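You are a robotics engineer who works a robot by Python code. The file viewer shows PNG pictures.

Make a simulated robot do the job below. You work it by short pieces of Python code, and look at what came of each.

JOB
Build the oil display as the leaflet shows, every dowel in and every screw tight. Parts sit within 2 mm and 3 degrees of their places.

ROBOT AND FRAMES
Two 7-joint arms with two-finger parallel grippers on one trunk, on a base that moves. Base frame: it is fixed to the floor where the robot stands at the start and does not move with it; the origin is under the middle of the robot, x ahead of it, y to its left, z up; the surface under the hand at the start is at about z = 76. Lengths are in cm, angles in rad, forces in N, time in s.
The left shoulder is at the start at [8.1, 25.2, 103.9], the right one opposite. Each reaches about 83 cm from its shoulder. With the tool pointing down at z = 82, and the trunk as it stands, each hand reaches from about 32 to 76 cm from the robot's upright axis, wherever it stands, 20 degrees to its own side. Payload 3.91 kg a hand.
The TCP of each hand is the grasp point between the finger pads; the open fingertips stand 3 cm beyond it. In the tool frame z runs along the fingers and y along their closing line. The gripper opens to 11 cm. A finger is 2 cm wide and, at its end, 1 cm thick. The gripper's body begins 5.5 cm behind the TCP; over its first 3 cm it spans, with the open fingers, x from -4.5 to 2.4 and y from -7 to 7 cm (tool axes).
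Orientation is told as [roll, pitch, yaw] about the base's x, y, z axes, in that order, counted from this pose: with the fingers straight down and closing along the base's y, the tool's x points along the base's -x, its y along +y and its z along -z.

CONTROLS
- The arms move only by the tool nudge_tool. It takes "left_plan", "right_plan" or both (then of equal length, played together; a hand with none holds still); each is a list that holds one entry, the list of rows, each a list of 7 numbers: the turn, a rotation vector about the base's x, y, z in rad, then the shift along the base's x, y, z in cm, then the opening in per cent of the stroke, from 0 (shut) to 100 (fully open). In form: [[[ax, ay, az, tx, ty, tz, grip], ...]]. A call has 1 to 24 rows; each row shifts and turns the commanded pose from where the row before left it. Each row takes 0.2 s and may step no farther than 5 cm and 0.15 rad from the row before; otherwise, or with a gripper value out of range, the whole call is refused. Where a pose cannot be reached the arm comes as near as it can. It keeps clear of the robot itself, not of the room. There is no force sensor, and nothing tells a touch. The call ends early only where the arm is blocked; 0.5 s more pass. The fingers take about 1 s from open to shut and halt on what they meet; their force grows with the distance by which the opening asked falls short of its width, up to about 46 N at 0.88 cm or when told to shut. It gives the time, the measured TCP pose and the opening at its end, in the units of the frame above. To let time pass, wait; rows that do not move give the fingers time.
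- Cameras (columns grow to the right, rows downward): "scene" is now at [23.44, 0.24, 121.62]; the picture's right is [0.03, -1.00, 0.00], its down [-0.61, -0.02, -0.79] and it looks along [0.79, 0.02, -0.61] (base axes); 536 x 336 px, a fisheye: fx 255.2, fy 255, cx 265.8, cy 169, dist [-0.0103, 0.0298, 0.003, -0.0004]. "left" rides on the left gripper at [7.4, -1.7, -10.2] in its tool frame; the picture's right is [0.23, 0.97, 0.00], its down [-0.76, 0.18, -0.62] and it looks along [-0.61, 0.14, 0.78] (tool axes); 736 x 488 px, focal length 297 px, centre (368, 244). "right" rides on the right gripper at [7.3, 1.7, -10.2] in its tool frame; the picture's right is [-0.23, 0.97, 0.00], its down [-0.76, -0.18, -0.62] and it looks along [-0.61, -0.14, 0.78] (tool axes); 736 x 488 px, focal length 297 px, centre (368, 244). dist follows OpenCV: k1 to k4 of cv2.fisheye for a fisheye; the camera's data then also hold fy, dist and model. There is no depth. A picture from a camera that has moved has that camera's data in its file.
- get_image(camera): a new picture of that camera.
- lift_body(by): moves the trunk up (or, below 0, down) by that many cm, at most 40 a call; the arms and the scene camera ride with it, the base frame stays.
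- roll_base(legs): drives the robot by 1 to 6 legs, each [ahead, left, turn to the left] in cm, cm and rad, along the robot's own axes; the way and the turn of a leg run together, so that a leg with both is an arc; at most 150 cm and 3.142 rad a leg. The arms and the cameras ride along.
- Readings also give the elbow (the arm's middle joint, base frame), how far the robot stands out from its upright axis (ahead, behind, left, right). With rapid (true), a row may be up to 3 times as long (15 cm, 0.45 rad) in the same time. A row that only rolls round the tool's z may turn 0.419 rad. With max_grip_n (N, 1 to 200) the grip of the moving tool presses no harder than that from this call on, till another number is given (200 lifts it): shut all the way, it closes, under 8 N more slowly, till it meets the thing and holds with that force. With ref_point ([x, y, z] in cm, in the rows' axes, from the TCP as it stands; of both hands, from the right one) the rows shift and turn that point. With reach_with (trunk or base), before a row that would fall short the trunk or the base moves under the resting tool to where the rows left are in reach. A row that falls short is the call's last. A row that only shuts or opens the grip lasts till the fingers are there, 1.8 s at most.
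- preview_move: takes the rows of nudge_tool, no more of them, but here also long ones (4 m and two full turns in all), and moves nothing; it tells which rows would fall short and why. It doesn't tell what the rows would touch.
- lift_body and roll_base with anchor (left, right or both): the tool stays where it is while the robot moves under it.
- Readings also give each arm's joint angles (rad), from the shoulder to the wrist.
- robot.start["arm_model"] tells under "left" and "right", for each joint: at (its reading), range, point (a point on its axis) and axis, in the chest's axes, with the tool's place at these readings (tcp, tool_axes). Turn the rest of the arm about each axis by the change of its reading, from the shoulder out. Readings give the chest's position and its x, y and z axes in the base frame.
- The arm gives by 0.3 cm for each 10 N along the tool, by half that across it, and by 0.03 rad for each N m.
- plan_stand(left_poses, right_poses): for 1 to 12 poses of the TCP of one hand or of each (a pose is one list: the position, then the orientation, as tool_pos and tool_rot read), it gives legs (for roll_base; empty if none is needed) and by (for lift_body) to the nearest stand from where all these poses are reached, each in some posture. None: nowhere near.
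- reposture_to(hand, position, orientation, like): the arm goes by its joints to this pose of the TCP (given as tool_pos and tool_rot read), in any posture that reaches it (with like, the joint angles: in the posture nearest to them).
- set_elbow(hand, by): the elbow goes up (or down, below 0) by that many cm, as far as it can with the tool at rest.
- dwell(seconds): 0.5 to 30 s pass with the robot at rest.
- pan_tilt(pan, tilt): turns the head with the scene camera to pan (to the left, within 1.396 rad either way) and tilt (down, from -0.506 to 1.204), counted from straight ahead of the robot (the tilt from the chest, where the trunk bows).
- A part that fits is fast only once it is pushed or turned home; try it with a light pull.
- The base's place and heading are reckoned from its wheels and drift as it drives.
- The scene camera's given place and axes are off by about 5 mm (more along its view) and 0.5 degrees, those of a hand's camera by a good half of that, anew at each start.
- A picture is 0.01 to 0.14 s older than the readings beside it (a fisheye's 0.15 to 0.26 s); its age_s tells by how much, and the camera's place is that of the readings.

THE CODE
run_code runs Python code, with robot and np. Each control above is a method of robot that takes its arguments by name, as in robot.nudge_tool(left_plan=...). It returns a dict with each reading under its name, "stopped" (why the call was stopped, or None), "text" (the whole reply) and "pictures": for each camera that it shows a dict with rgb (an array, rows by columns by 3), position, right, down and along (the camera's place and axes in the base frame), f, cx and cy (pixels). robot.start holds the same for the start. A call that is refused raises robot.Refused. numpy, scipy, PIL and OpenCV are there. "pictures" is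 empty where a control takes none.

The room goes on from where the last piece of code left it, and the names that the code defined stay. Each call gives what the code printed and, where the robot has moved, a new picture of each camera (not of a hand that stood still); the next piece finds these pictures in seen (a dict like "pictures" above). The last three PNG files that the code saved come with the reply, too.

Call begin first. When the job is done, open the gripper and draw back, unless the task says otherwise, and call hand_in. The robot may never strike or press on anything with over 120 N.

Request:
begin()

```text
The code runs in /workdir/runs/start0.
time: 0.0
left_tool_pos: [51.05, 17.32, 96.31]
left_tool_rot: [0.0, 0.0, 0.002]
left_finger_gap: 10.99
left_joint angles: [2.053, 0.593, -1.08, 1.772, 1.569, -2.011, 1.155]
left_elbow: [37.01, 41.38, 102.34]
right_tool_pos: [52.03, -25.34, 96.11]
right_tool_rot: [0.001, -0.004, -0.001]
right_finger_gap: 10.99
right_joint angles: [2.026, 0.77, -1.049, 1.765, 1.555, -2.011, 0.967]
right_elbow: [33.57, -46.42, 101.96]
trunk travel left (down, up): [-30.0, 21.4]
robot x, y, heading: [0.18, -0.21, 0.004]
stands out: [57.2, 31.6, 49.3, 54.4]
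chest position: [6.53, -0.01, 104.86]
chest axes: [[0.8328, 0.0, -0.5536], [0.0, 1.0, 0.0], [0.5536, 0.0, 0.8328]]
head pan, tilt: [0.028, 0.66]
at 0 s; pictures: scene, right, left
```

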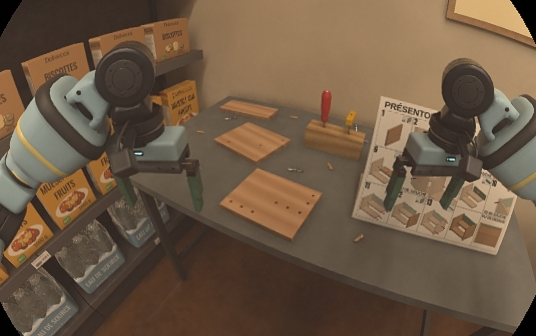

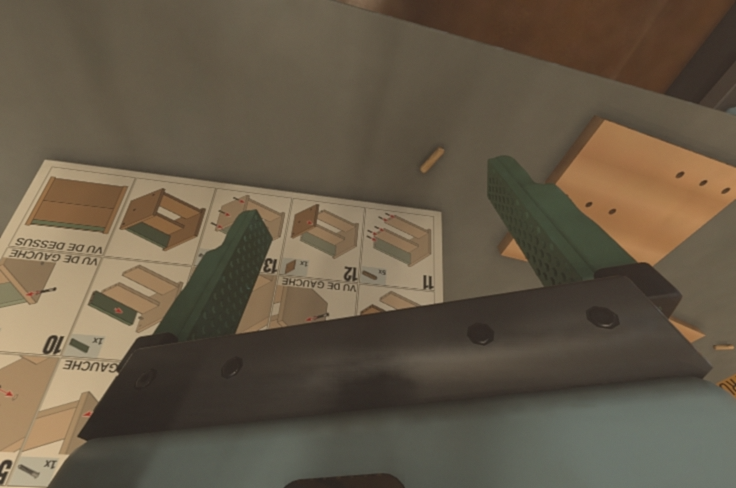

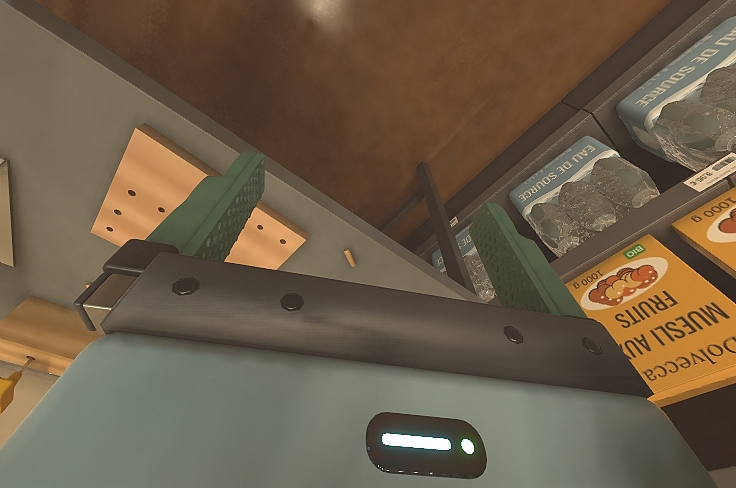

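```python
import numpy as np, cv2, os, json
from PIL import Image
s=robot.start
print(s.keys())
for k,v in s.items():
    if k not in('pictures','text'): print(k,v)
for c,p in s['pictures'].items():
    print(c,{k:v for k,v in p.items() if k!='rgb'})
im=Image.fromarray(s['pictures']['scene']['rgb']).resize((536*3,336*3),Image.LANCZOS); im.save('a.png')
print(os.getcwd(), os.listdir('.'))
print([m for m in dir(robot) if not m.startswith('_')])
```

```text
dict_keys(['stopped', 'text', 'time', 'left_tool_pos', 'left_tool_rot', 'left_finger_gap', 'left_joint angles', 'left_elbow', 'right_tool_pos', 'right_tool_rot', 'right_finger_gap', 'right_joint angles', 'right_elbow', 'trunk travel left (down, up)', 'robot x, y, heading', 'stands out', 'chest position', 'chest axes', 'head pan, tilt', 'pictures', 'arm_model'])
stopped None
time 0.0
left_tool_pos [51.05, 17.32, 96.31]
left_tool_rot [0.0, 0.0, 0.002]
left_finger_gap 10.99
left_joint angles [2.053, 0.593, -1.08, 1.772, 1.569, -2.011, 1.155]
left_elbow [37.01, 41.38, 102.34]
right_tool_pos [52.03, -25.34, 96.11]
right_tool_rot [0.001, -0.004, -0.001]
right_finger_gap 10.99
right_joint angles [2.026, 0.77, -1.049, 1.765, 1.555, -2.011, 0.967]
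right_elbow [33.57, -46.42, 101.96]
trunk travel left (down, up) [-30.0, 21.4]
robot x, y, heading [0.18, -0.21, 0.004]
stands out [57.2, 31.6, 49.3, 54.4]
chest position [6.53, -0.01, 104.86]
chest axes [[0.8328, 0.0, -0.5536], [0.0, 1.0, 0.0], [0.5536, 0.0, 0.8328]]
head pan, tilt [0.028, 0.66]
arm_model {'left': {'at': [2.05233, 0.59394, -1.08088, 1.77133, 1.56835, -2.0101, 1.15611], 'range': [[-1.15192, 2.96706], [-0.40143, 2.56563], [-2.56563, 2.56563], [0.03491, 2.51327], [-2.86234, 2.86234], [-2.00713, 2.00713], [-3.00197, 3.00197]], 'point': [[2.0, 18.2, 0.0], [2.0, 25.2, 0.0], [9.33, 30.79, 3.83], [27.11, 41.63, 14.71], [30.07, 34.7, 21.69], [31.52, 17.4, 33.31], [34.56, 17.4, 28.73]], 'axis': [[0.0, -1.0, 0.0], [-0.4631, 0.0, 0.8863], [-0.7345, -0.5596, -0.3838], [0.642, -0.39, -0.6601], [-0.069, 0.8281, -0.5563], [-0.762, -0.4037, -0.5063], [-0.5534, -0.0001, 0.8329]], 'slides': [False, False, False, False, False, False, False], 'tcp': [42.03, 17.4, 17.49], 'tool_axes': [[-0.8329, -0.0009, -0.5534], [-0.0008, 1.0, -0.0004], [0.5534, 0.0001, -0.8329]]}, 'right': {'at': [2.02633, 0.76882, -1.04912, 1.76418, 1.55596, -2.0101, 0.96674], 'range': [[-1.15192, 2.96706], [-0.40143, 2.56563], [-2.56563, 2.56563], [0.03491, 2.51327], [-2.86234, 2.86234], [-2.00713, 2.00713], [-3.00197, 3.00197]], 'point': [[2.0, -18.2, 0.0], [2.0, -25.2, 0.0], [8.44, -32.14, 3.16], [24.45, -46.47, 12.66], [28.42, -40.83, 20.28], [32.43, -25.27, 33.62], [35.48, -25.27, 29.04]], 'axis': [[0.0, -1.0, 0.0], [0.4399, 0.0, -0.898], [0.6454, -0.6953, 0.3162], [-0.6925, -0.3581, 0.6262], [0.1921, 0.7452, 0.6386], [0.6849, -0.5678, 0.4566], [0.5544, -0.0004, -0.8322]], 'slides': [False, False, False, False, False, False, False], 'tcp': [42.97, -25.27, 17.81], 'tool_axes': [[-0.8322, -0.0002, -0.5544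], [0.0001, 1.0, -0.0004], [0.5544, -0.0004, -0.8322]]}}
scene {'position': array([ 23.44,   0.24, 121.62]), 'right': array([ 0.0271, -0.9996,  0.    ]), 'down': array([-0.6127, -0.0166, -0.7902]), 'along': array([ 0.7899,  0.0214, -0.6129]), 'f': 255.2, 'cx': 265.8, 'cy': 169.0, 'fy': 255.0, 'dist': array([-0.0103,  0.0298,  0.003 , -0.0004]), 'model': 'fisheye', 'age_s': 0.224}
right {'position': array([ 44.58, -23.4 , 106.29]), 'right': array([2.280e-01, 9.737e-01, 5.000e-04]), 'down': array([ 0.7617, -0.1787,  0.6229]), 'along': array([ 0.6065, -0.1416, -0.7824]), 'f': 296.9, 'cx': 368.0, 'cy': 244.0, 'age_s': 0.014}
left {'position': array([ 43.7 ,  15.82, 106.66]), 'right': array([-2.285e-01,  9.735e-01, -2.000e-04]), 'down': array([0.7617, 0.1789, 0.6227]), 'along': array([ 0.6063,  0.1421, -0.7825]), 'f': 296.9, 'cx': 368.0, 'cy': 244.0, 'age_s': 0.025}
/workdir/runs/start0 ['now.json', '.link', '.new', 'a.png', '.mark', '.shown', 'printed.txt', 'pics']
['Refused', 'start']
at 0 s; pictures: a.png
```

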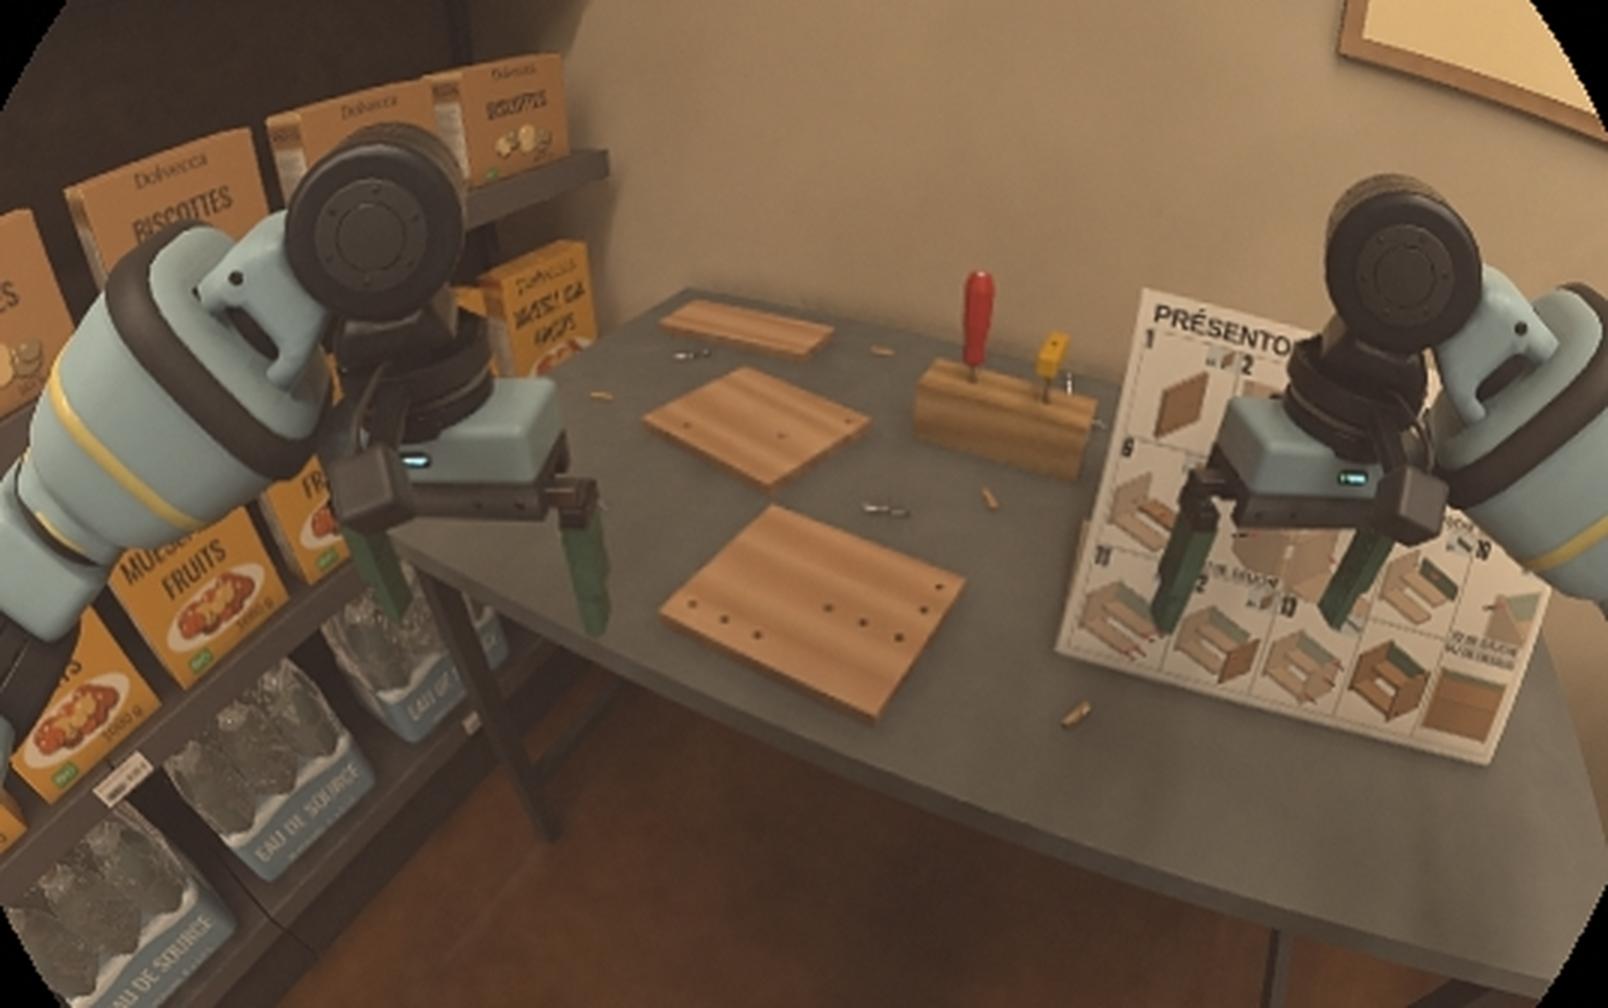

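```python
helpers = r'''
import numpy as np, cv2, os, json, pickle
from PIL import Image, ImageDraw
from scipy.spatial.transform import Rotation as Rot
np.set_printoptions(precision=3, suppress=True, linewidth=160)
R0=np.diag([-1.,1,-1])
def rpy2R(r): return Rot.from_euler('xyz',r).as_matrix()@R0
def R2rpy(R): return Rot.from_matrix(R@R0.T).as_euler('xyz')
def unit(v): v=np.array(v,float); return v/np.linalg.norm(v)
def rv(v): return Rot.from_rotvec(v).as_matrix()
def Rz(a): return rv([0,0,a])
def ray(p,u,v):
    if p.get('model')=='fisheye':
        K=np.array([[p['f'],0,p['cx']],[0,p['fy'],p['cy']],[0,0,1.]])
        x,y=cv2.fisheye.undistortPoints(np.array([[[u,v]]],float),K,np.array(p['dist'],float))[0,0]
    else:
        x=(u-p['cx'])/p['f']; y=(v-p['cy'])/p['f']
    return unit(x*np.array(p['right'])+y*np.array(p['down'])+np.array(p['along']))
def onz(p,u,v,z):
    d=ray(p,u,v); o=np.array(p['position']); return o+d*(z-o[2])/d[2]
def onplane(p,u,v,p0,n):
    d=ray(p,u,v); o=np.array(p['position']); return o+d*np.dot(np.array(p0)-o,n)/np.dot(d,n)
def proj(p,X):
    X=np.atleast_2d(np.array(X,float))-np.array(p['position'])
    c=np.stack([X@np.array(p['right']),X@np.array(p['down']),X@np.array(p['along'])],1)
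    if p.get('model')=='fisheye':
        r=np.hypot(c[:,0],c[:,1]); th=np.arctan2(r,c[:,2]); k=p['dist']
        td=th*(1+k[0]*th**2+k[1]*th**4+k[2]*th**6+k[3]*th**8)
        o=np.stack([p['f']*td*c[:,0]/np.maximum(r,1e-9)+p['cx'],p['fy']*td*c[:,1]/np.maximum(r,1e-9)+p['cy']],1)
    else:
        o=np.stack([p['f']*c[:,0]/c[:,2]+p['cx'],p['f']*c[:,1]/c[:,2]+p['cy']],1)
    return o[0] if len(o)==1 else o
def tri(obs):
    A=np.zeros((3,3));b=np.zeros(3)
    for p,u,v in obs:
        d=ray(p,u,v);M=np.eye(3)-np.outer(d,d);A+=M;b+=M@np.array(p['position'])
    X=np.linalg.solve(A,b)
    return X,[float(np.round(np.linalg.norm(proj(p,X)-[u,v]),2)) for p,u,v in obs]
'''
open('helpers.py','w').write(helpers)
exec(helpers)
p=s['pictures']['scene']
for n,(u,v) in dict(b1=(660,612),b2=(772,505),b3=(967,578),b4=(875,720),c1=(643,420),c2=(745,367),c3=(870,417),c4=(771,487),leafL=(1057,652),leafR=(1490,765),tc=(395,540),tc2=(688,288),edge=(1608,990),blk=(1077,478),blk2=(915,437)).items():
    print(n,onz(p,u/3,v/3,76.5))
pics={}
r=robot.pan_tilt(pan=-0.6,tilt=0.66); pics['a']=r['pictures']; print(r['text'])
r=robot.pan_tilt(pan=0.4,tilt=0.6); pics['b']=r['pictures']
for k in 'ab':
    Image.fromarray(pics[k]['scene']['rgb']).resize((536*2,336*2),Image.LANCZOS).save(k+'.png')
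```

```text
b1 [67.067 12.821 76.5  ]
b2 [81.839  4.275 76.5  ]
b3 [ 71.859 -13.281  76.5  ]
b4 [56.583 -4.479 76.5  ]
c1 [97.463 20.032 76.5  ]
c2 [110.672   9.315  76.5  ]
c3 [98.623 -6.032 76.5  ]
c4 [84.77   4.531 76.5  ]
leafL [ 63.074 -19.623  76.5  ]
leafR [ 47.229 -58.279  76.5  ]
tc [75.106 41.934 76.5  ]
tc2 [138.809  21.028  76.5  ]
edge [ 26.132 -58.357  76.5  ]
blk [ 87.426 -27.747  76.5  ]
blk2 [ 94.556 -10.82   76.5  ]
time: 1.4
left_tool_pos: [51.05, 17.32, 96.31]
left_tool_rot: [0.0, 0.0, 0.002]
left_finger_gap: 10.99
left_joint angles: [2.053, 0.593, -1.08, 1.772, 1.569, -2.011, 1.155]
left_elbow: [37.01, 41.38, 102.34]
right_tool_pos: [52.03, -25.34, 96.1]
right_tool_rot: [0.001, -0.004, -0.001]
right_finger_gap: 10.99
right_joint angles: [2.026, 0.768, -1.049, 1.765, 1.555, -2.011, 0.967]
right_elbow: [33.57, -46.42, 101.96]
trunk travel left (down, up): [-30.0, 21.4]
robot x, y, heading: [0.18, -0.21, 0.004]
stands out: [57.2, 31.6, 49.3, 54.4]
chest position: [6.53, -0.01, 104.86]
chest axes: [[0.8328, 0.0, -0.5536], [0.0, 1.0, 0.0], [0.5536, 0.0, 0.8328]]
head pan, tilt: [-0.599, 0.66]
Traceback (most recent call last):
  File "code2", line 50, in <module>
    Image.fromarray(pics[k]['scene']['rgb']).resize((536*2,336*2),Image.LANCZOS).save(k+'.png')
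                    ~~~~~~~^^^^^^^^^
KeyError: 'scene'
at 3 s; pictures: scene
```

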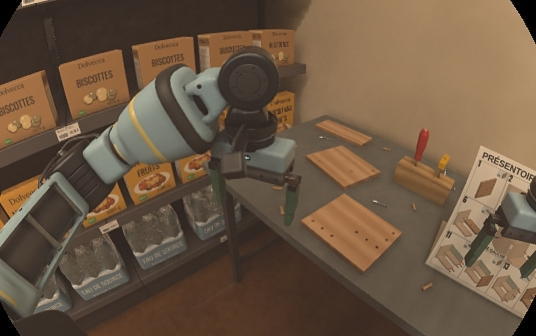

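```python
def img(c):
    r=robot.get_image(camera=c); return r['pictures'][c]
def show(p,name,scale=2,crop=None):
    a=Image.fromarray(p['rgb'] if isinstance(p,dict) else p)
    if crop: a=a.crop(crop)
    a.resize((int(a.width*scale),int(a.height*scale)),Image.LANCZOS).save(name+'.png')
robot.pan_tilt(pan=-0.8,tilt=0.6); show(img('scene'),'a')
robot.pan_tilt(pan=-1.39,tilt=0.8); show(img('scene'),'b')
robot.pan_tilt(pan=1.39,tilt=0.8); show(img('scene'),'c')
r=robot.pan_tilt(pan=-0.2,tilt=0.6)
```

```text
at 11 s; pictures: scene, a.png, b.png, c.png
```

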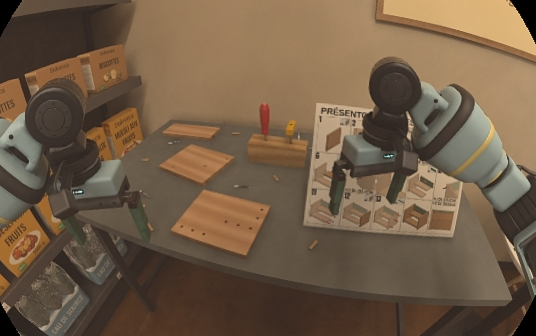

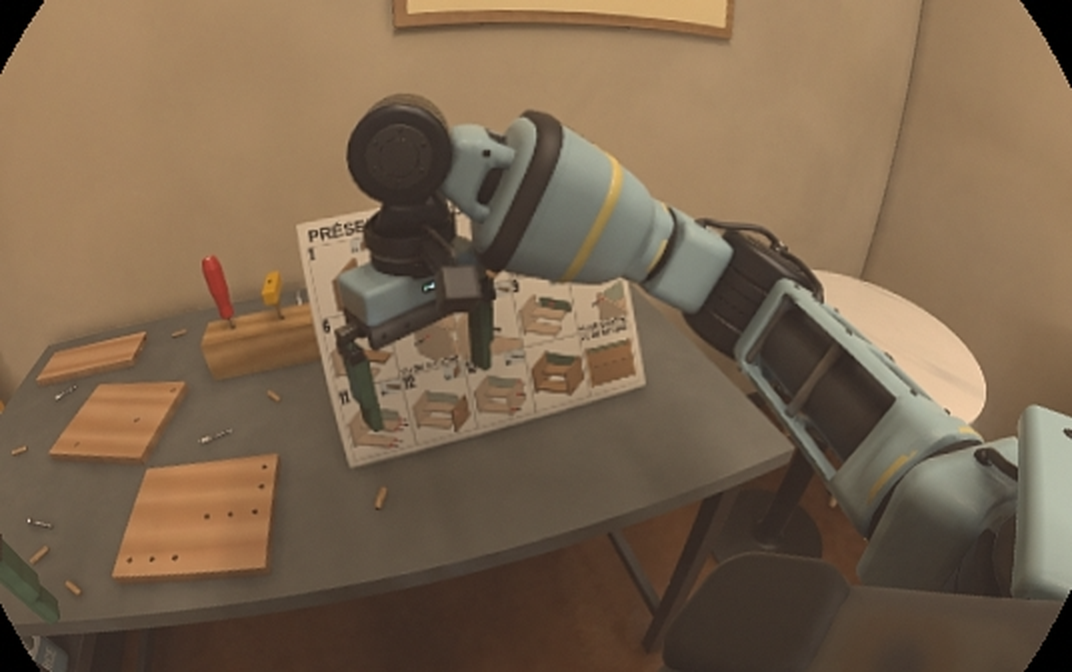

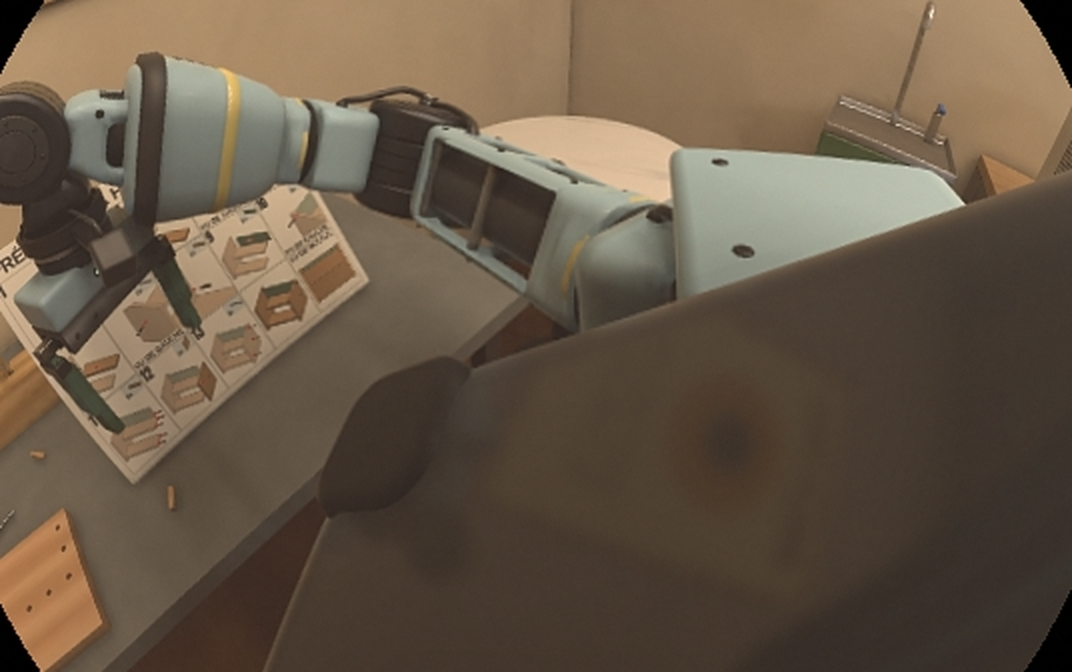

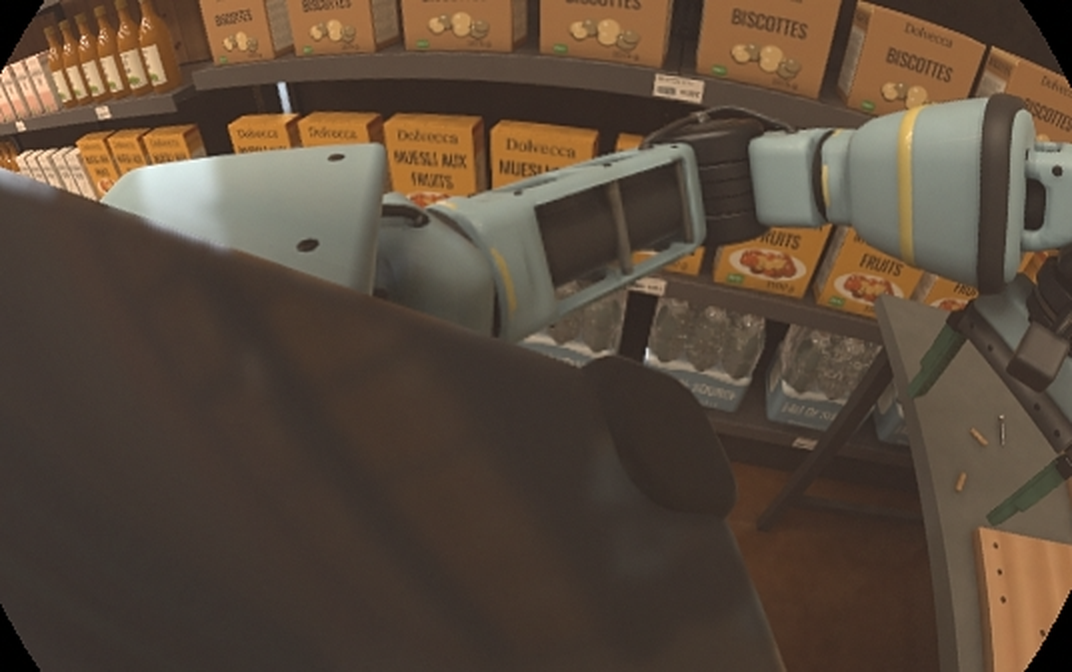

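```python
h2 = r'''
ST={}
def upd(r):
    for k,v in r.items():
        if k not in ('pictures','text'): ST[k]=v
    if r.get('stopped'): print('STOPPED:',r['stopped'])
    return r
def pose(h): return np.array(ST[h+'_tool_pos'],float), rpy2R(ST[h+'_tool_rot'])
GR={'left':100,'right':100}
def img(c):
    r=robot.get_image(camera=c); upd(r); p=r['pictures'][c]
    if c!='scene': p['tp'],p['tR']=pose(c)
    return p
def show(p,name,scale=2,crop=None,rot=0):
    a=Image.fromarray(p['rgb'] if isinstance(p,dict) else p)
    if crop: a=a.crop(crop)
    a=a.resize((int(a.width*scale),int(a.height*scale)),Image.LANCZOS)
    if rot: a=a.rotate(rot,expand=True)
    a.save(name+'.png')
def mkrows(dp,dr,g,step=4.0,astep=0.13,n=None):
    if n is None: n=max(1,int(np.ceil(np.linalg.norm(dp)/step-1e-9)),int(np.ceil(np.linalg.norm(dr)/astep-1e-9)))
    return [[float(x) for x in list(np.array(dr)/n)+list(np.array(dp)/n)]+[float(g)] for i in range(n)]
def delta(h,p,R):
    p0,Rc=pose(h)
    return (np.zeros(3) if p is None else np.array(p,float)-p0),(np.zeros(3) if R is None else Rot.from_matrix(R@Rc.T).as_rotvec())
def play(h,rows,**kw):
    r=None
    for i in range(0,len(rows),24):
        r=upd(robot.nudge_tool(**{h+'_plan':[rows[i:i+24]]},**kw))
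        if r.get('stopped'): break
    return r
def preview(h,p,R):
    dp,dr=delta(h,p,R)
    r=robot.preview_move(**{h+'_plan':[[[float(x) for x in list(dr)+list(dp)]+[GR[h]]]]}); return r['text']
def rep(h):
    print(h,ST[h+'_tool_pos'],ST[h+'_tool_rot'],'gap',ST[h+'_finger_gap'],'q',ST[h+'_joint angles'],'elb',ST[h+'_elbow'],'t',ST['time'])
def move(h,p=None,R=None,g=None,step=4.0,astep=0.13,quiet=False,**kw):
    if g is not None: GR[h]=g
    dp,dr=delta(h,p,R)
    r=play(h,mkrows(dp,dr,GR[h],step,astep),**kw)
    e,er=delta(h,p,R)
    if not quiet or np.linalg.norm(e)>0.3: rep(h); print('   err',e,er)
    return r
def rel(h,dp=(0,0,0),dr=(0,0,0),g=None,step=4.0,astep=0.13,n=None,quiet=False,**kw):
    if g is not None: GR[h]=g
    r=play(h,mkrows(np.array(dp,float),np.array(dr,float),GR[h],step,astep,n),**kw)
    if not quiet: rep(h)
    return r
def grip(h,g,**kw):
    GR[h]=g
    r=play(h,[[0,0,0,0,0,0,float(g)]],**kw); rep(h); return r
def Rzy(z,y):
    z=unit(z); y=np.array(y,float); y=unit(y-z*np.dot(y,z)); return np.stack([np.cross(y,z),y,z],1)
def Rzx(z,x):
    z=unit(z); x=np.array(x,float); x=unit(x-z*np.dot(x,z)); return np.stack([x,np.cross(z,x),z],1)
CAMP={'left':np.array([7.4,-1.7,-10.2]),'right':np.array([7.3,1.7,-10.2])}
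def ortho(p,o,ex,ey,w,h,ppc):
    xs=(np.arange(int(w*ppc))+.5)/ppc; ys=(np.arange(int(h*ppc))+.5)/ppc
    X,Y=np.meshgrid(xs,ys)
    P=np.array(o)+X.reshape(-1,1)*np.array(ex)+Y.reshape(-1,1)*np.array(ey)
    uv=proj(p,P).astype(np.float32)
    bad=(P-p['position'])@np.array(p['along'])<=0.1
    uv[bad]=-100
    return cv2.remap(p['rgb'],uv[:,0].reshape(X.shape),uv[:,1].reshape(X.shape),cv2.INTER_CUBIC)
'''
open('h2.py','w').write(h2); exec(h2); upd(r)
p=s['pictures']['scene']
BL=onz(p,1057/3,652/3,76.3); BR=onz(p,1490/3,765/3,76.3)
ex=unit(BR-BL); back=np.cross([0,0,1],ex); print(ex,back,np.linalg.norm(BR-BL))
TL=onplane(p,1143/3,290/3,BL,ex); print(BL,TL,np.linalg.norm(TL-BL))
up=unit(TL-BL); nl=np.cross(ex,up); print(up,nl)
C=BL+ex*21+up*15
Rv=Rzy(-nl,-ex); print(Rv,R2rpy(Rv))
pt=C+nl*28+up*(-4)-Rv@CAMP['right']; print(pt)
print(preview('right',pt,Rv))
```

```text
[-0.379 -0.925  0.   ] [ 0.925 -0.379  0.   ] 41.96271671878599
[ 63.25  -19.711  76.3  ] [ 79.195 -26.247 101.206] 30.286627182584855
[ 0.526 -0.216  0.822] [-0.761  0.312  0.569]
[[-0.526  0.379  0.761]
 [ 0.216  0.925 -0.312]
 [-0.822  0.    -0.569]] [ 0.    -0.966 -0.389]
[ 50.731 -39.113 101.477]
every row is in reach
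at 11 s; pictures: scene
```

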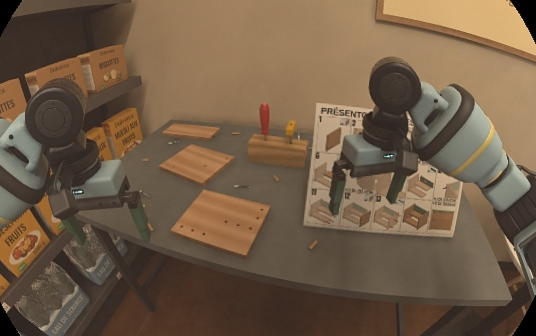

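```python
pt=BL+ex*21+up*1+nl*27-Rv@CAMP['right']; print(pt); print(preview('right',pt,Rv))
move('right',pt,Rv)
p=img('right'); LP=[p]
def leaf(p,x0,y0,w,h,ppc): return ortho(p,BL+ex*x0+up*(30.3-y0),ex,-up,w,h,ppc)
Image.fromarray(leaf(p,-2,-2,46,34,32)).save('a.png')
```

```text
[ 46.227 -37.267  92.685]
right hand would fall short: row 1 (row 1: joint 4 at its end (1 is at the shoulder); short by 1.1 cm and 0.087 rad; the last pose is in reach with the trunk moved by 5.0 cm; with reach_with the robot looks for a place from which the rows are in reach)
right [46.81, -36.11, 92.88] [-0.027, -0.89, -0.341] gap 10.99 q [1.848, 1.368, -1.213, 2.512, 0.693, -1.576, 1.445] elb [17.41, -57.01, 102.28] t 13.2
   err [-0.583 -1.157 -0.195] [-0.012 -0.076 -0.026]
at 13 s; pictures: scene, right, a.png
```

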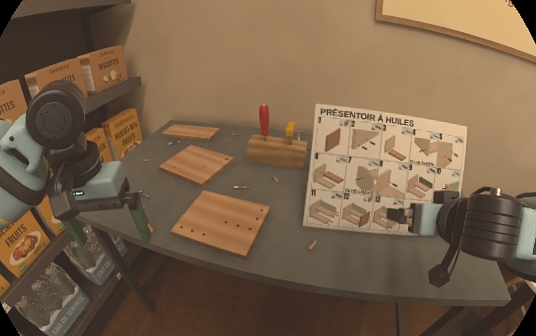

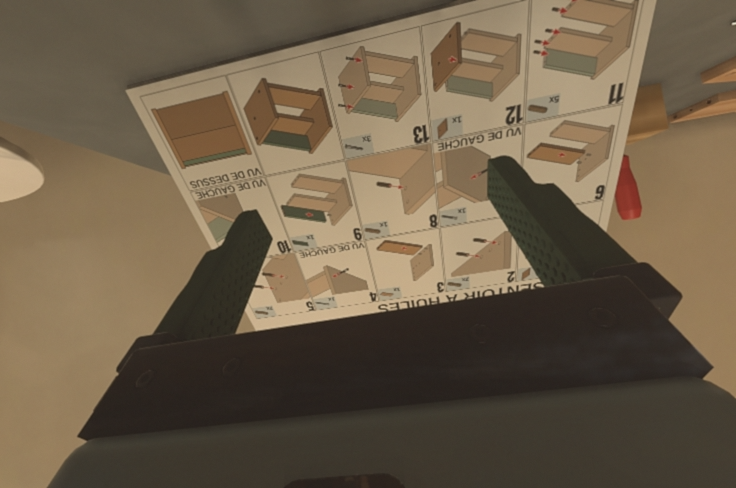

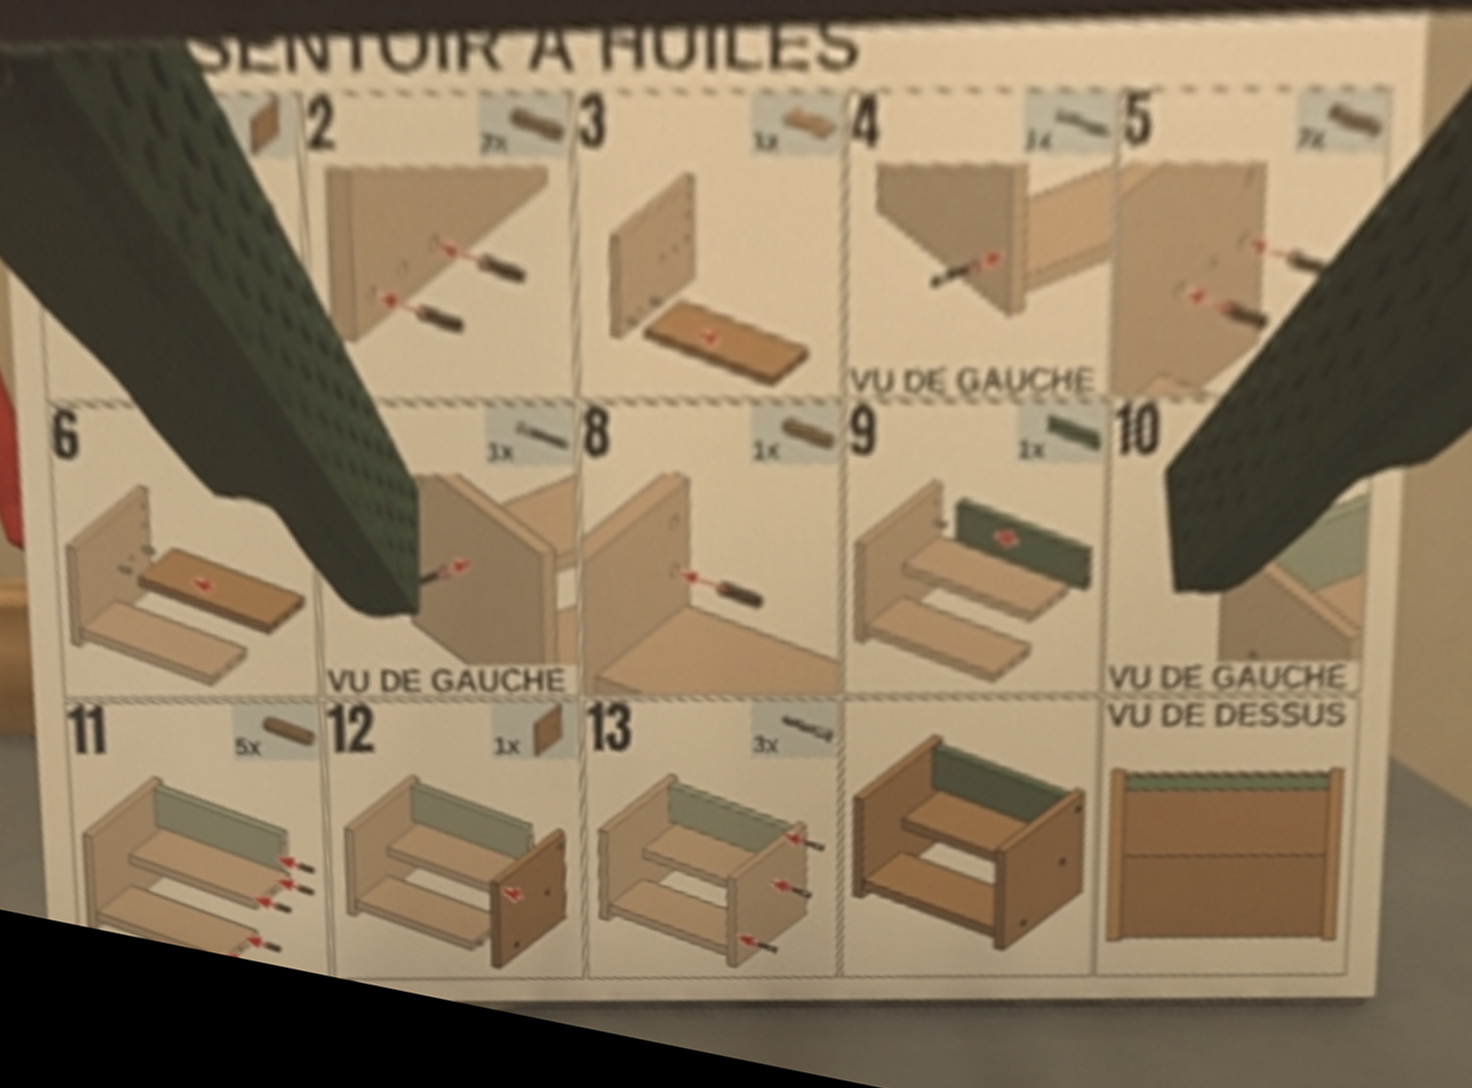

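```python
def lookleaf(x,u_,d,R=Rv):
    pt=BL+ex*x+up*u_+nl*d-R@CAMP['right']
    t=preview('right',pt,R)
    if 'every row' not in t: print(t); return None
    move('right',pt,R,quiet=True); p=img('right'); LP.append(p); return p
Rv2=rv(ex*(-0.3))@Rv
print(R2rpy(Rv2))
p=lookleaf(10,22,19,Rv2)
if p: Image.fromarray(leaf(p,-2,0,26,22,50)).save('a.png')
p=lookleaf(32,22,19,Rv2)
if p: Image.fromarray(leaf(p,18,0,26,22,50)).save('b.png')
```

```text
[ 0.    -0.666 -0.389]
right [66.99, -34.27, 101.79] [0.001, -0.663, -0.393] gap 10.99 q [2.162, 0.789, -1.173, 1.545, 0.965, -1.644, 1.0] elb [33.54, -47.15, 104.7] t 14.9
   err [ 0.088  0.345 -0.103] [-0.002 -0.002  0.003]
at 17 s; pictures: scene, right, a.png, b.png
```

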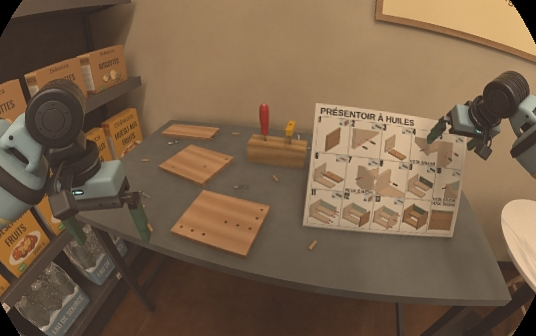

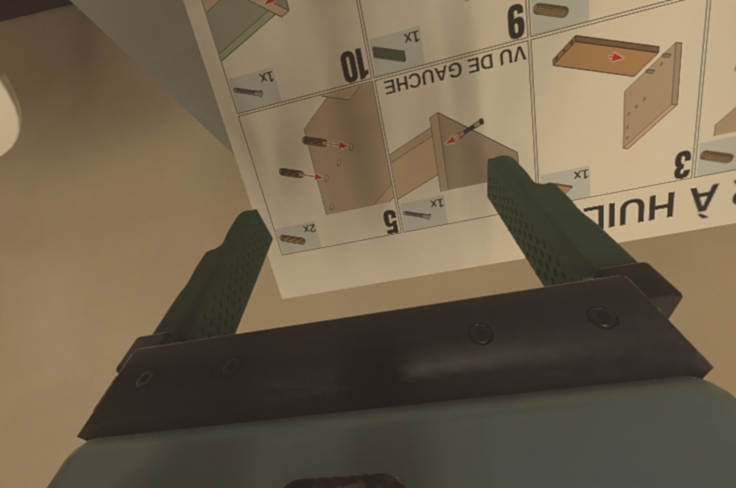

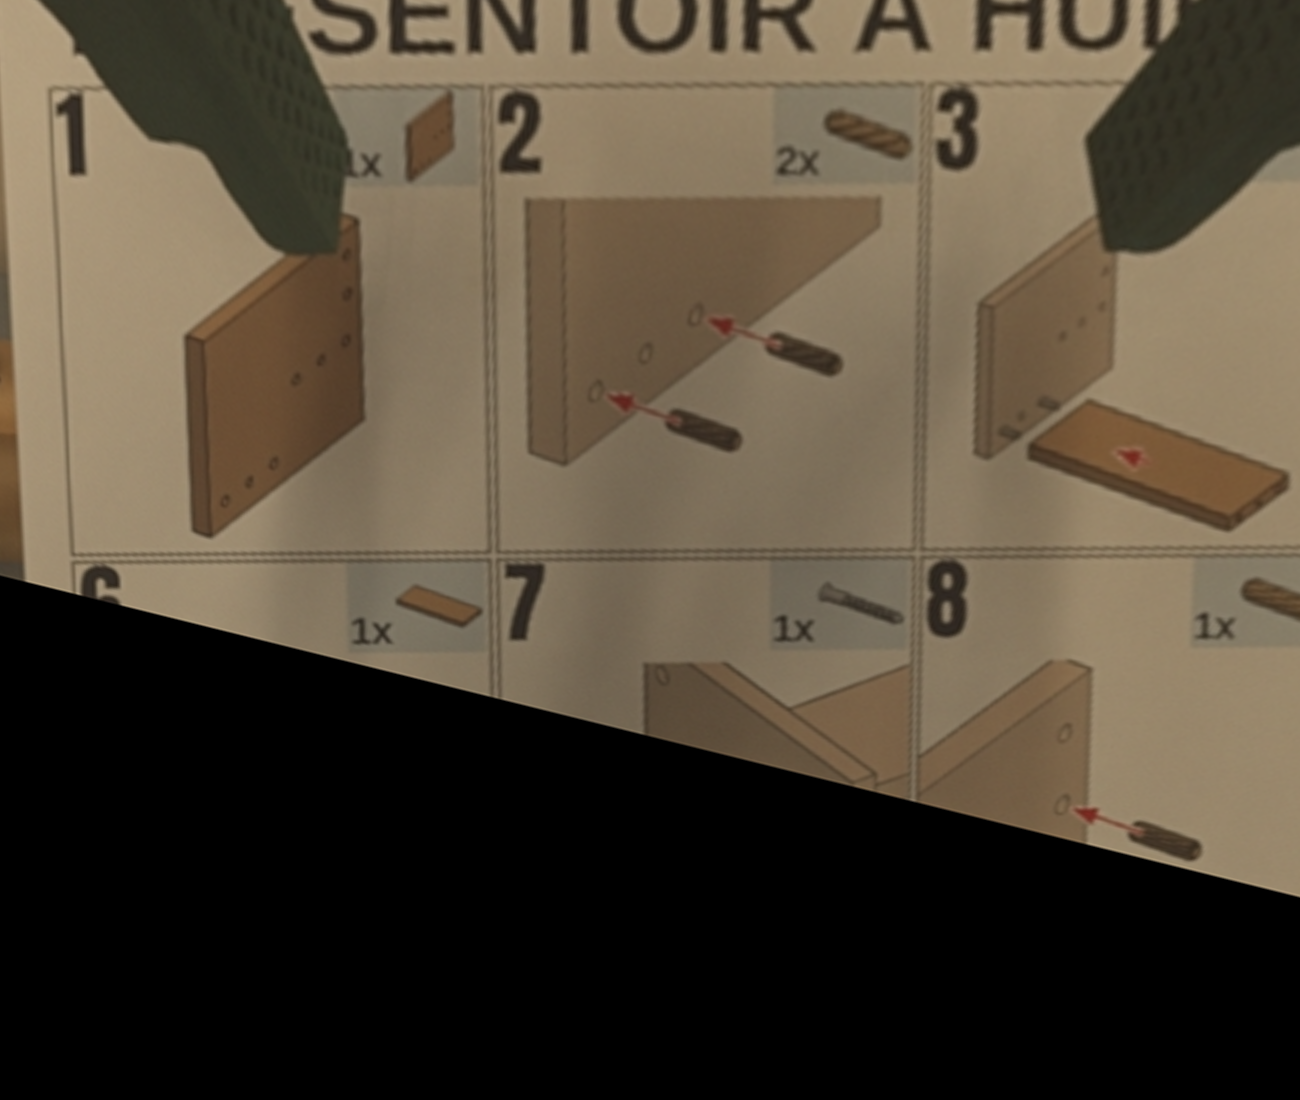

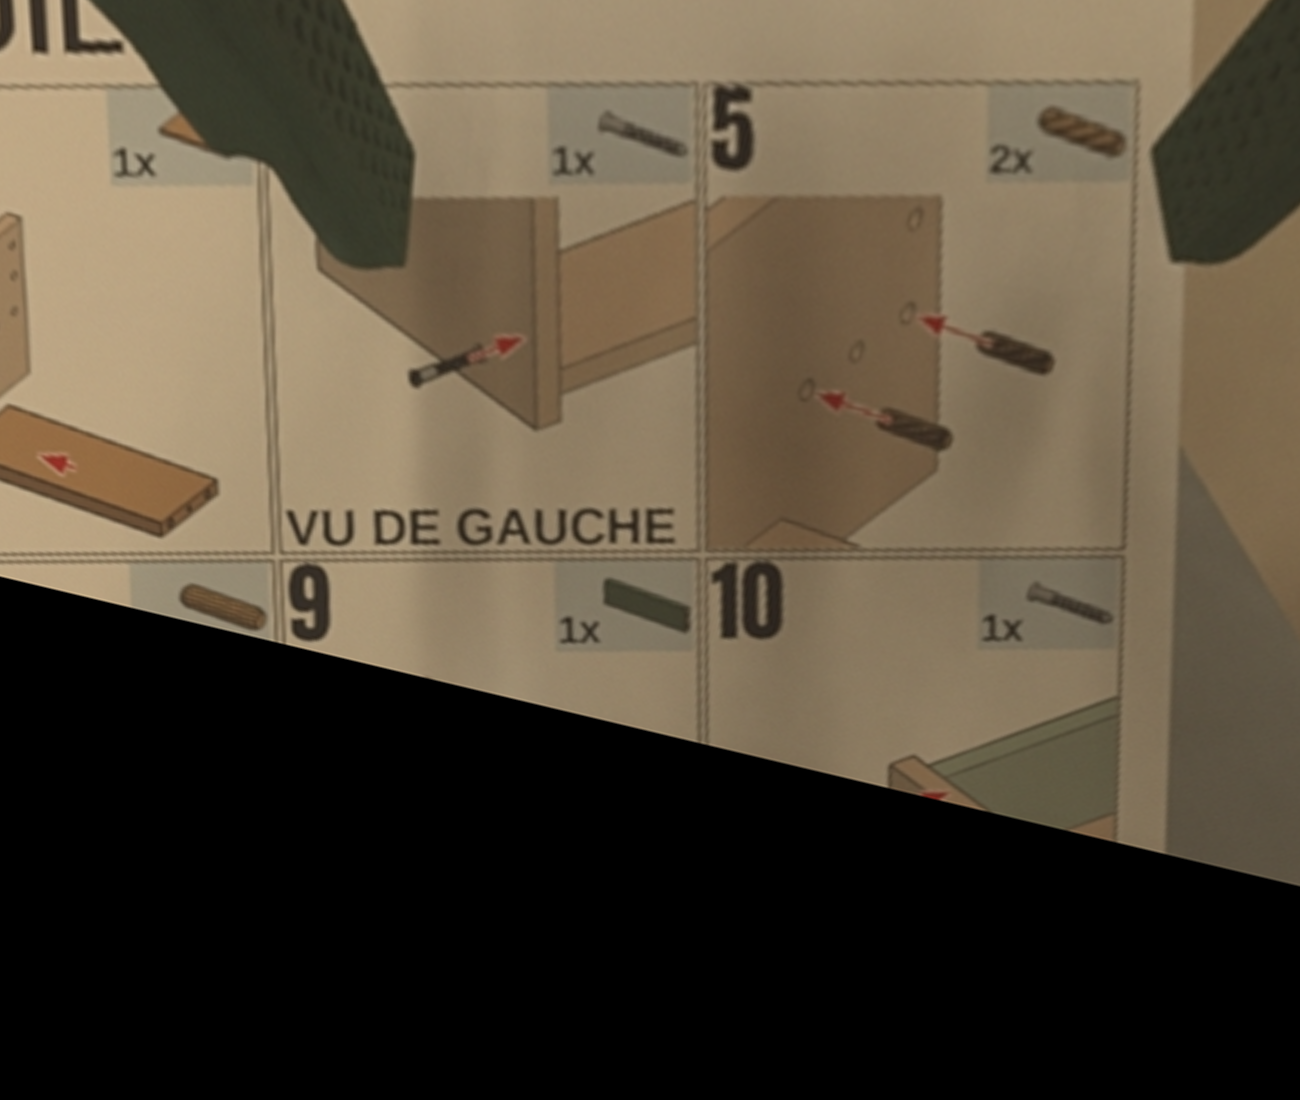

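```python
p=lookleaf(33,13,20,Rv2)
if p: Image.fromarray(leaf(p,20,9,24,14,55)).save('a.png')
p=lookleaf(12,13,20,Rv2)
if p: Image.fromarray(leaf(p,0,9,26,14,55)).save('b.png')
p=lookleaf(12,5,20,Rv2)
if p: Image.fromarray(leaf(p,0,18,28,13,55)).save('c.png')
```

```text
at 21 s; pictures: scene, right, a.png, b.png, c.png
```

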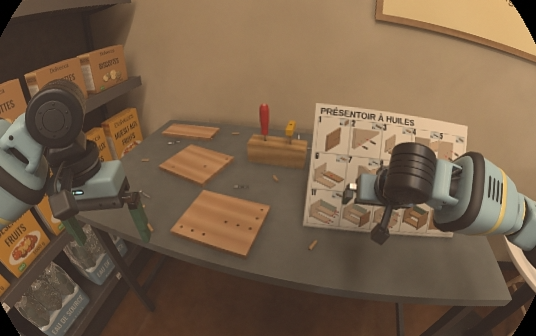

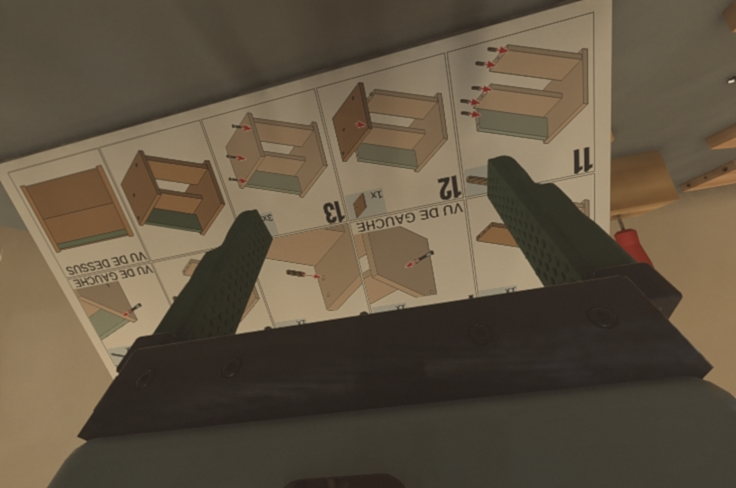

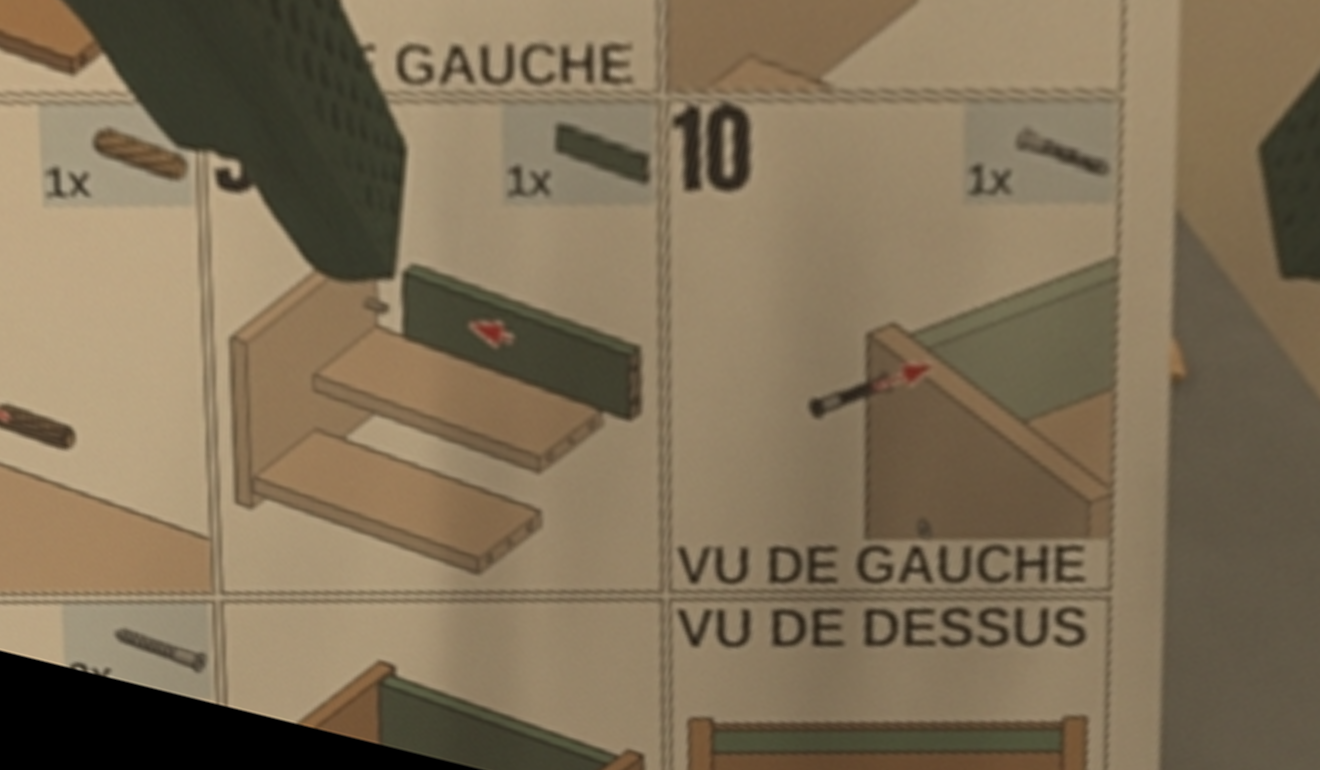

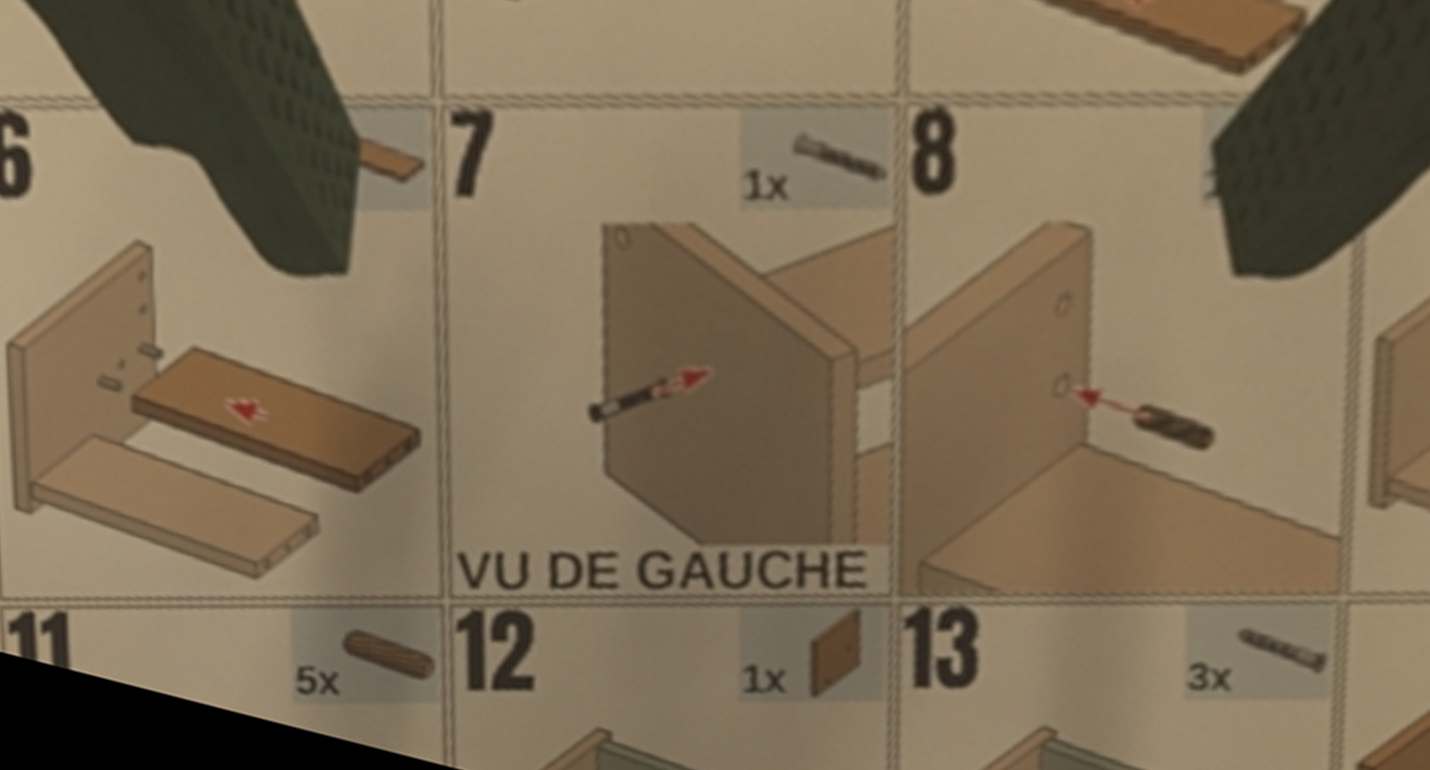

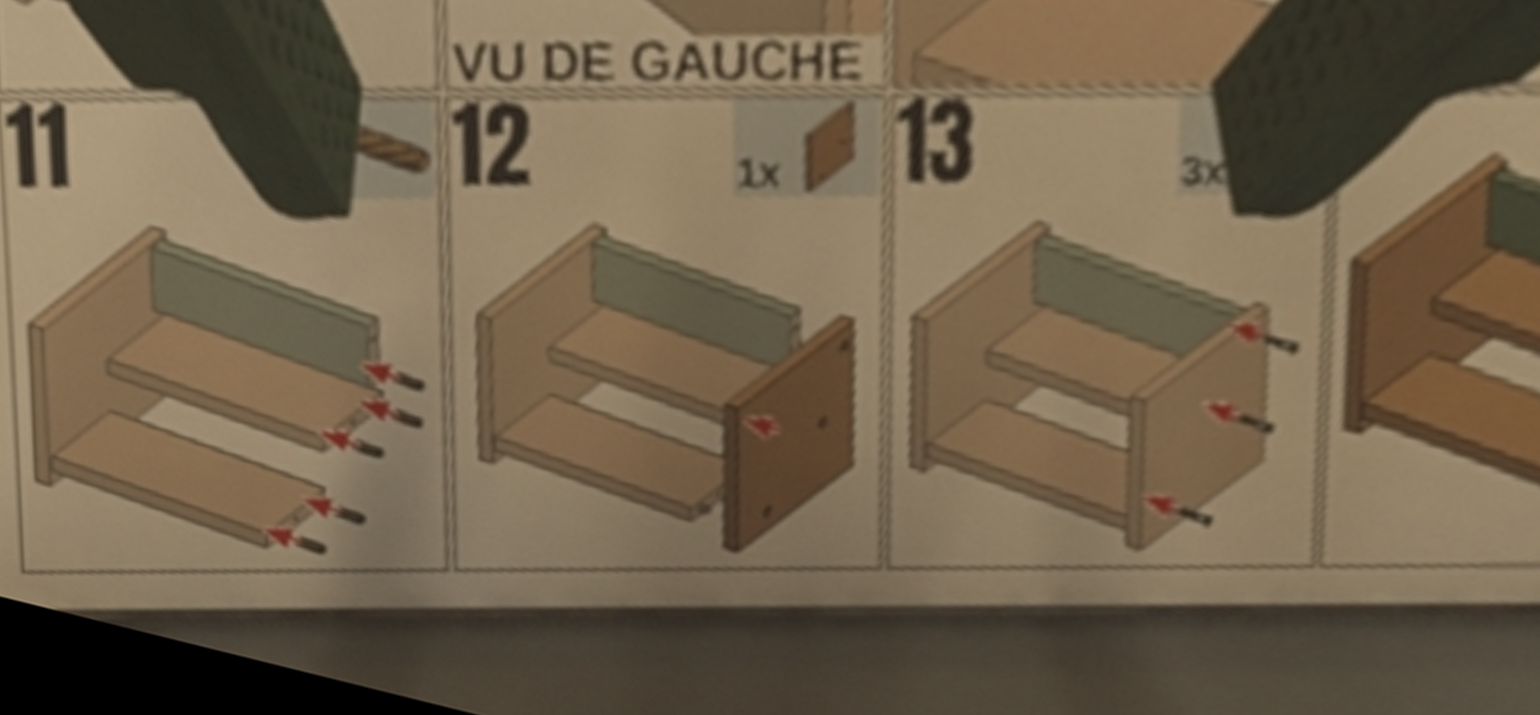

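```python
move('right',[52,-32,108],Rv2)
r=upd(robot.lift_body(by=18)); rep('right'); rep('left'); print(ST['chest position'],ST['chest axes'])
Rl=rpy2R([0,-0.3,-0.39])
print(preview('right',[72,-45,122],Rl))
```

```text
right [51.98, -31.99, 107.82] [-0.003, -0.657, -0.379] gap 10.99 q [2.365, 1.004, -1.19, 2.059, 1.258, -1.887, 1.281] elb [27.54, -51.97, 109.49] t 22.2
   err [ 0.02 -0.01  0.18] [-0.001 -0.009 -0.008]
right [51.97, -31.88, 125.59] [0.001, -0.656, -0.39] gap 10.99 q [1.744, 0.824, -0.859, 1.894, 0.997, -2.009, 1.1] elb [27.55, -48.01, 122.08] t 24.9
left [51.1, 17.46, 114.13] [-0.001, 0.005, 0.0] gap 10.99 q [1.719, 0.51, -1.072, 1.553, 1.452, -2.011, 0.991] elb [33.76, 39.1, 120.33] t 24.9
[1.22, 0.05, 123.16] [[0.9644, 0.0, -0.2643], [0.0, 1.0, 0.0], [0.2643, 0.0, 0.9644]]
right hand would fall short: row 1 (row 1: the arm is stretched; short by 3.5 cm and 0.052 rad; no clear posture reaches the last pose from here; it does with the base 10.0 cm ahead and 0.0 to the left; it does with the tool turned by [-0.192, -0.489, 0.0] rad about the base axes; with reach_with the robot looks for a place from which the rows are in reach)
at 25 s; pictures: scene, right, left
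```

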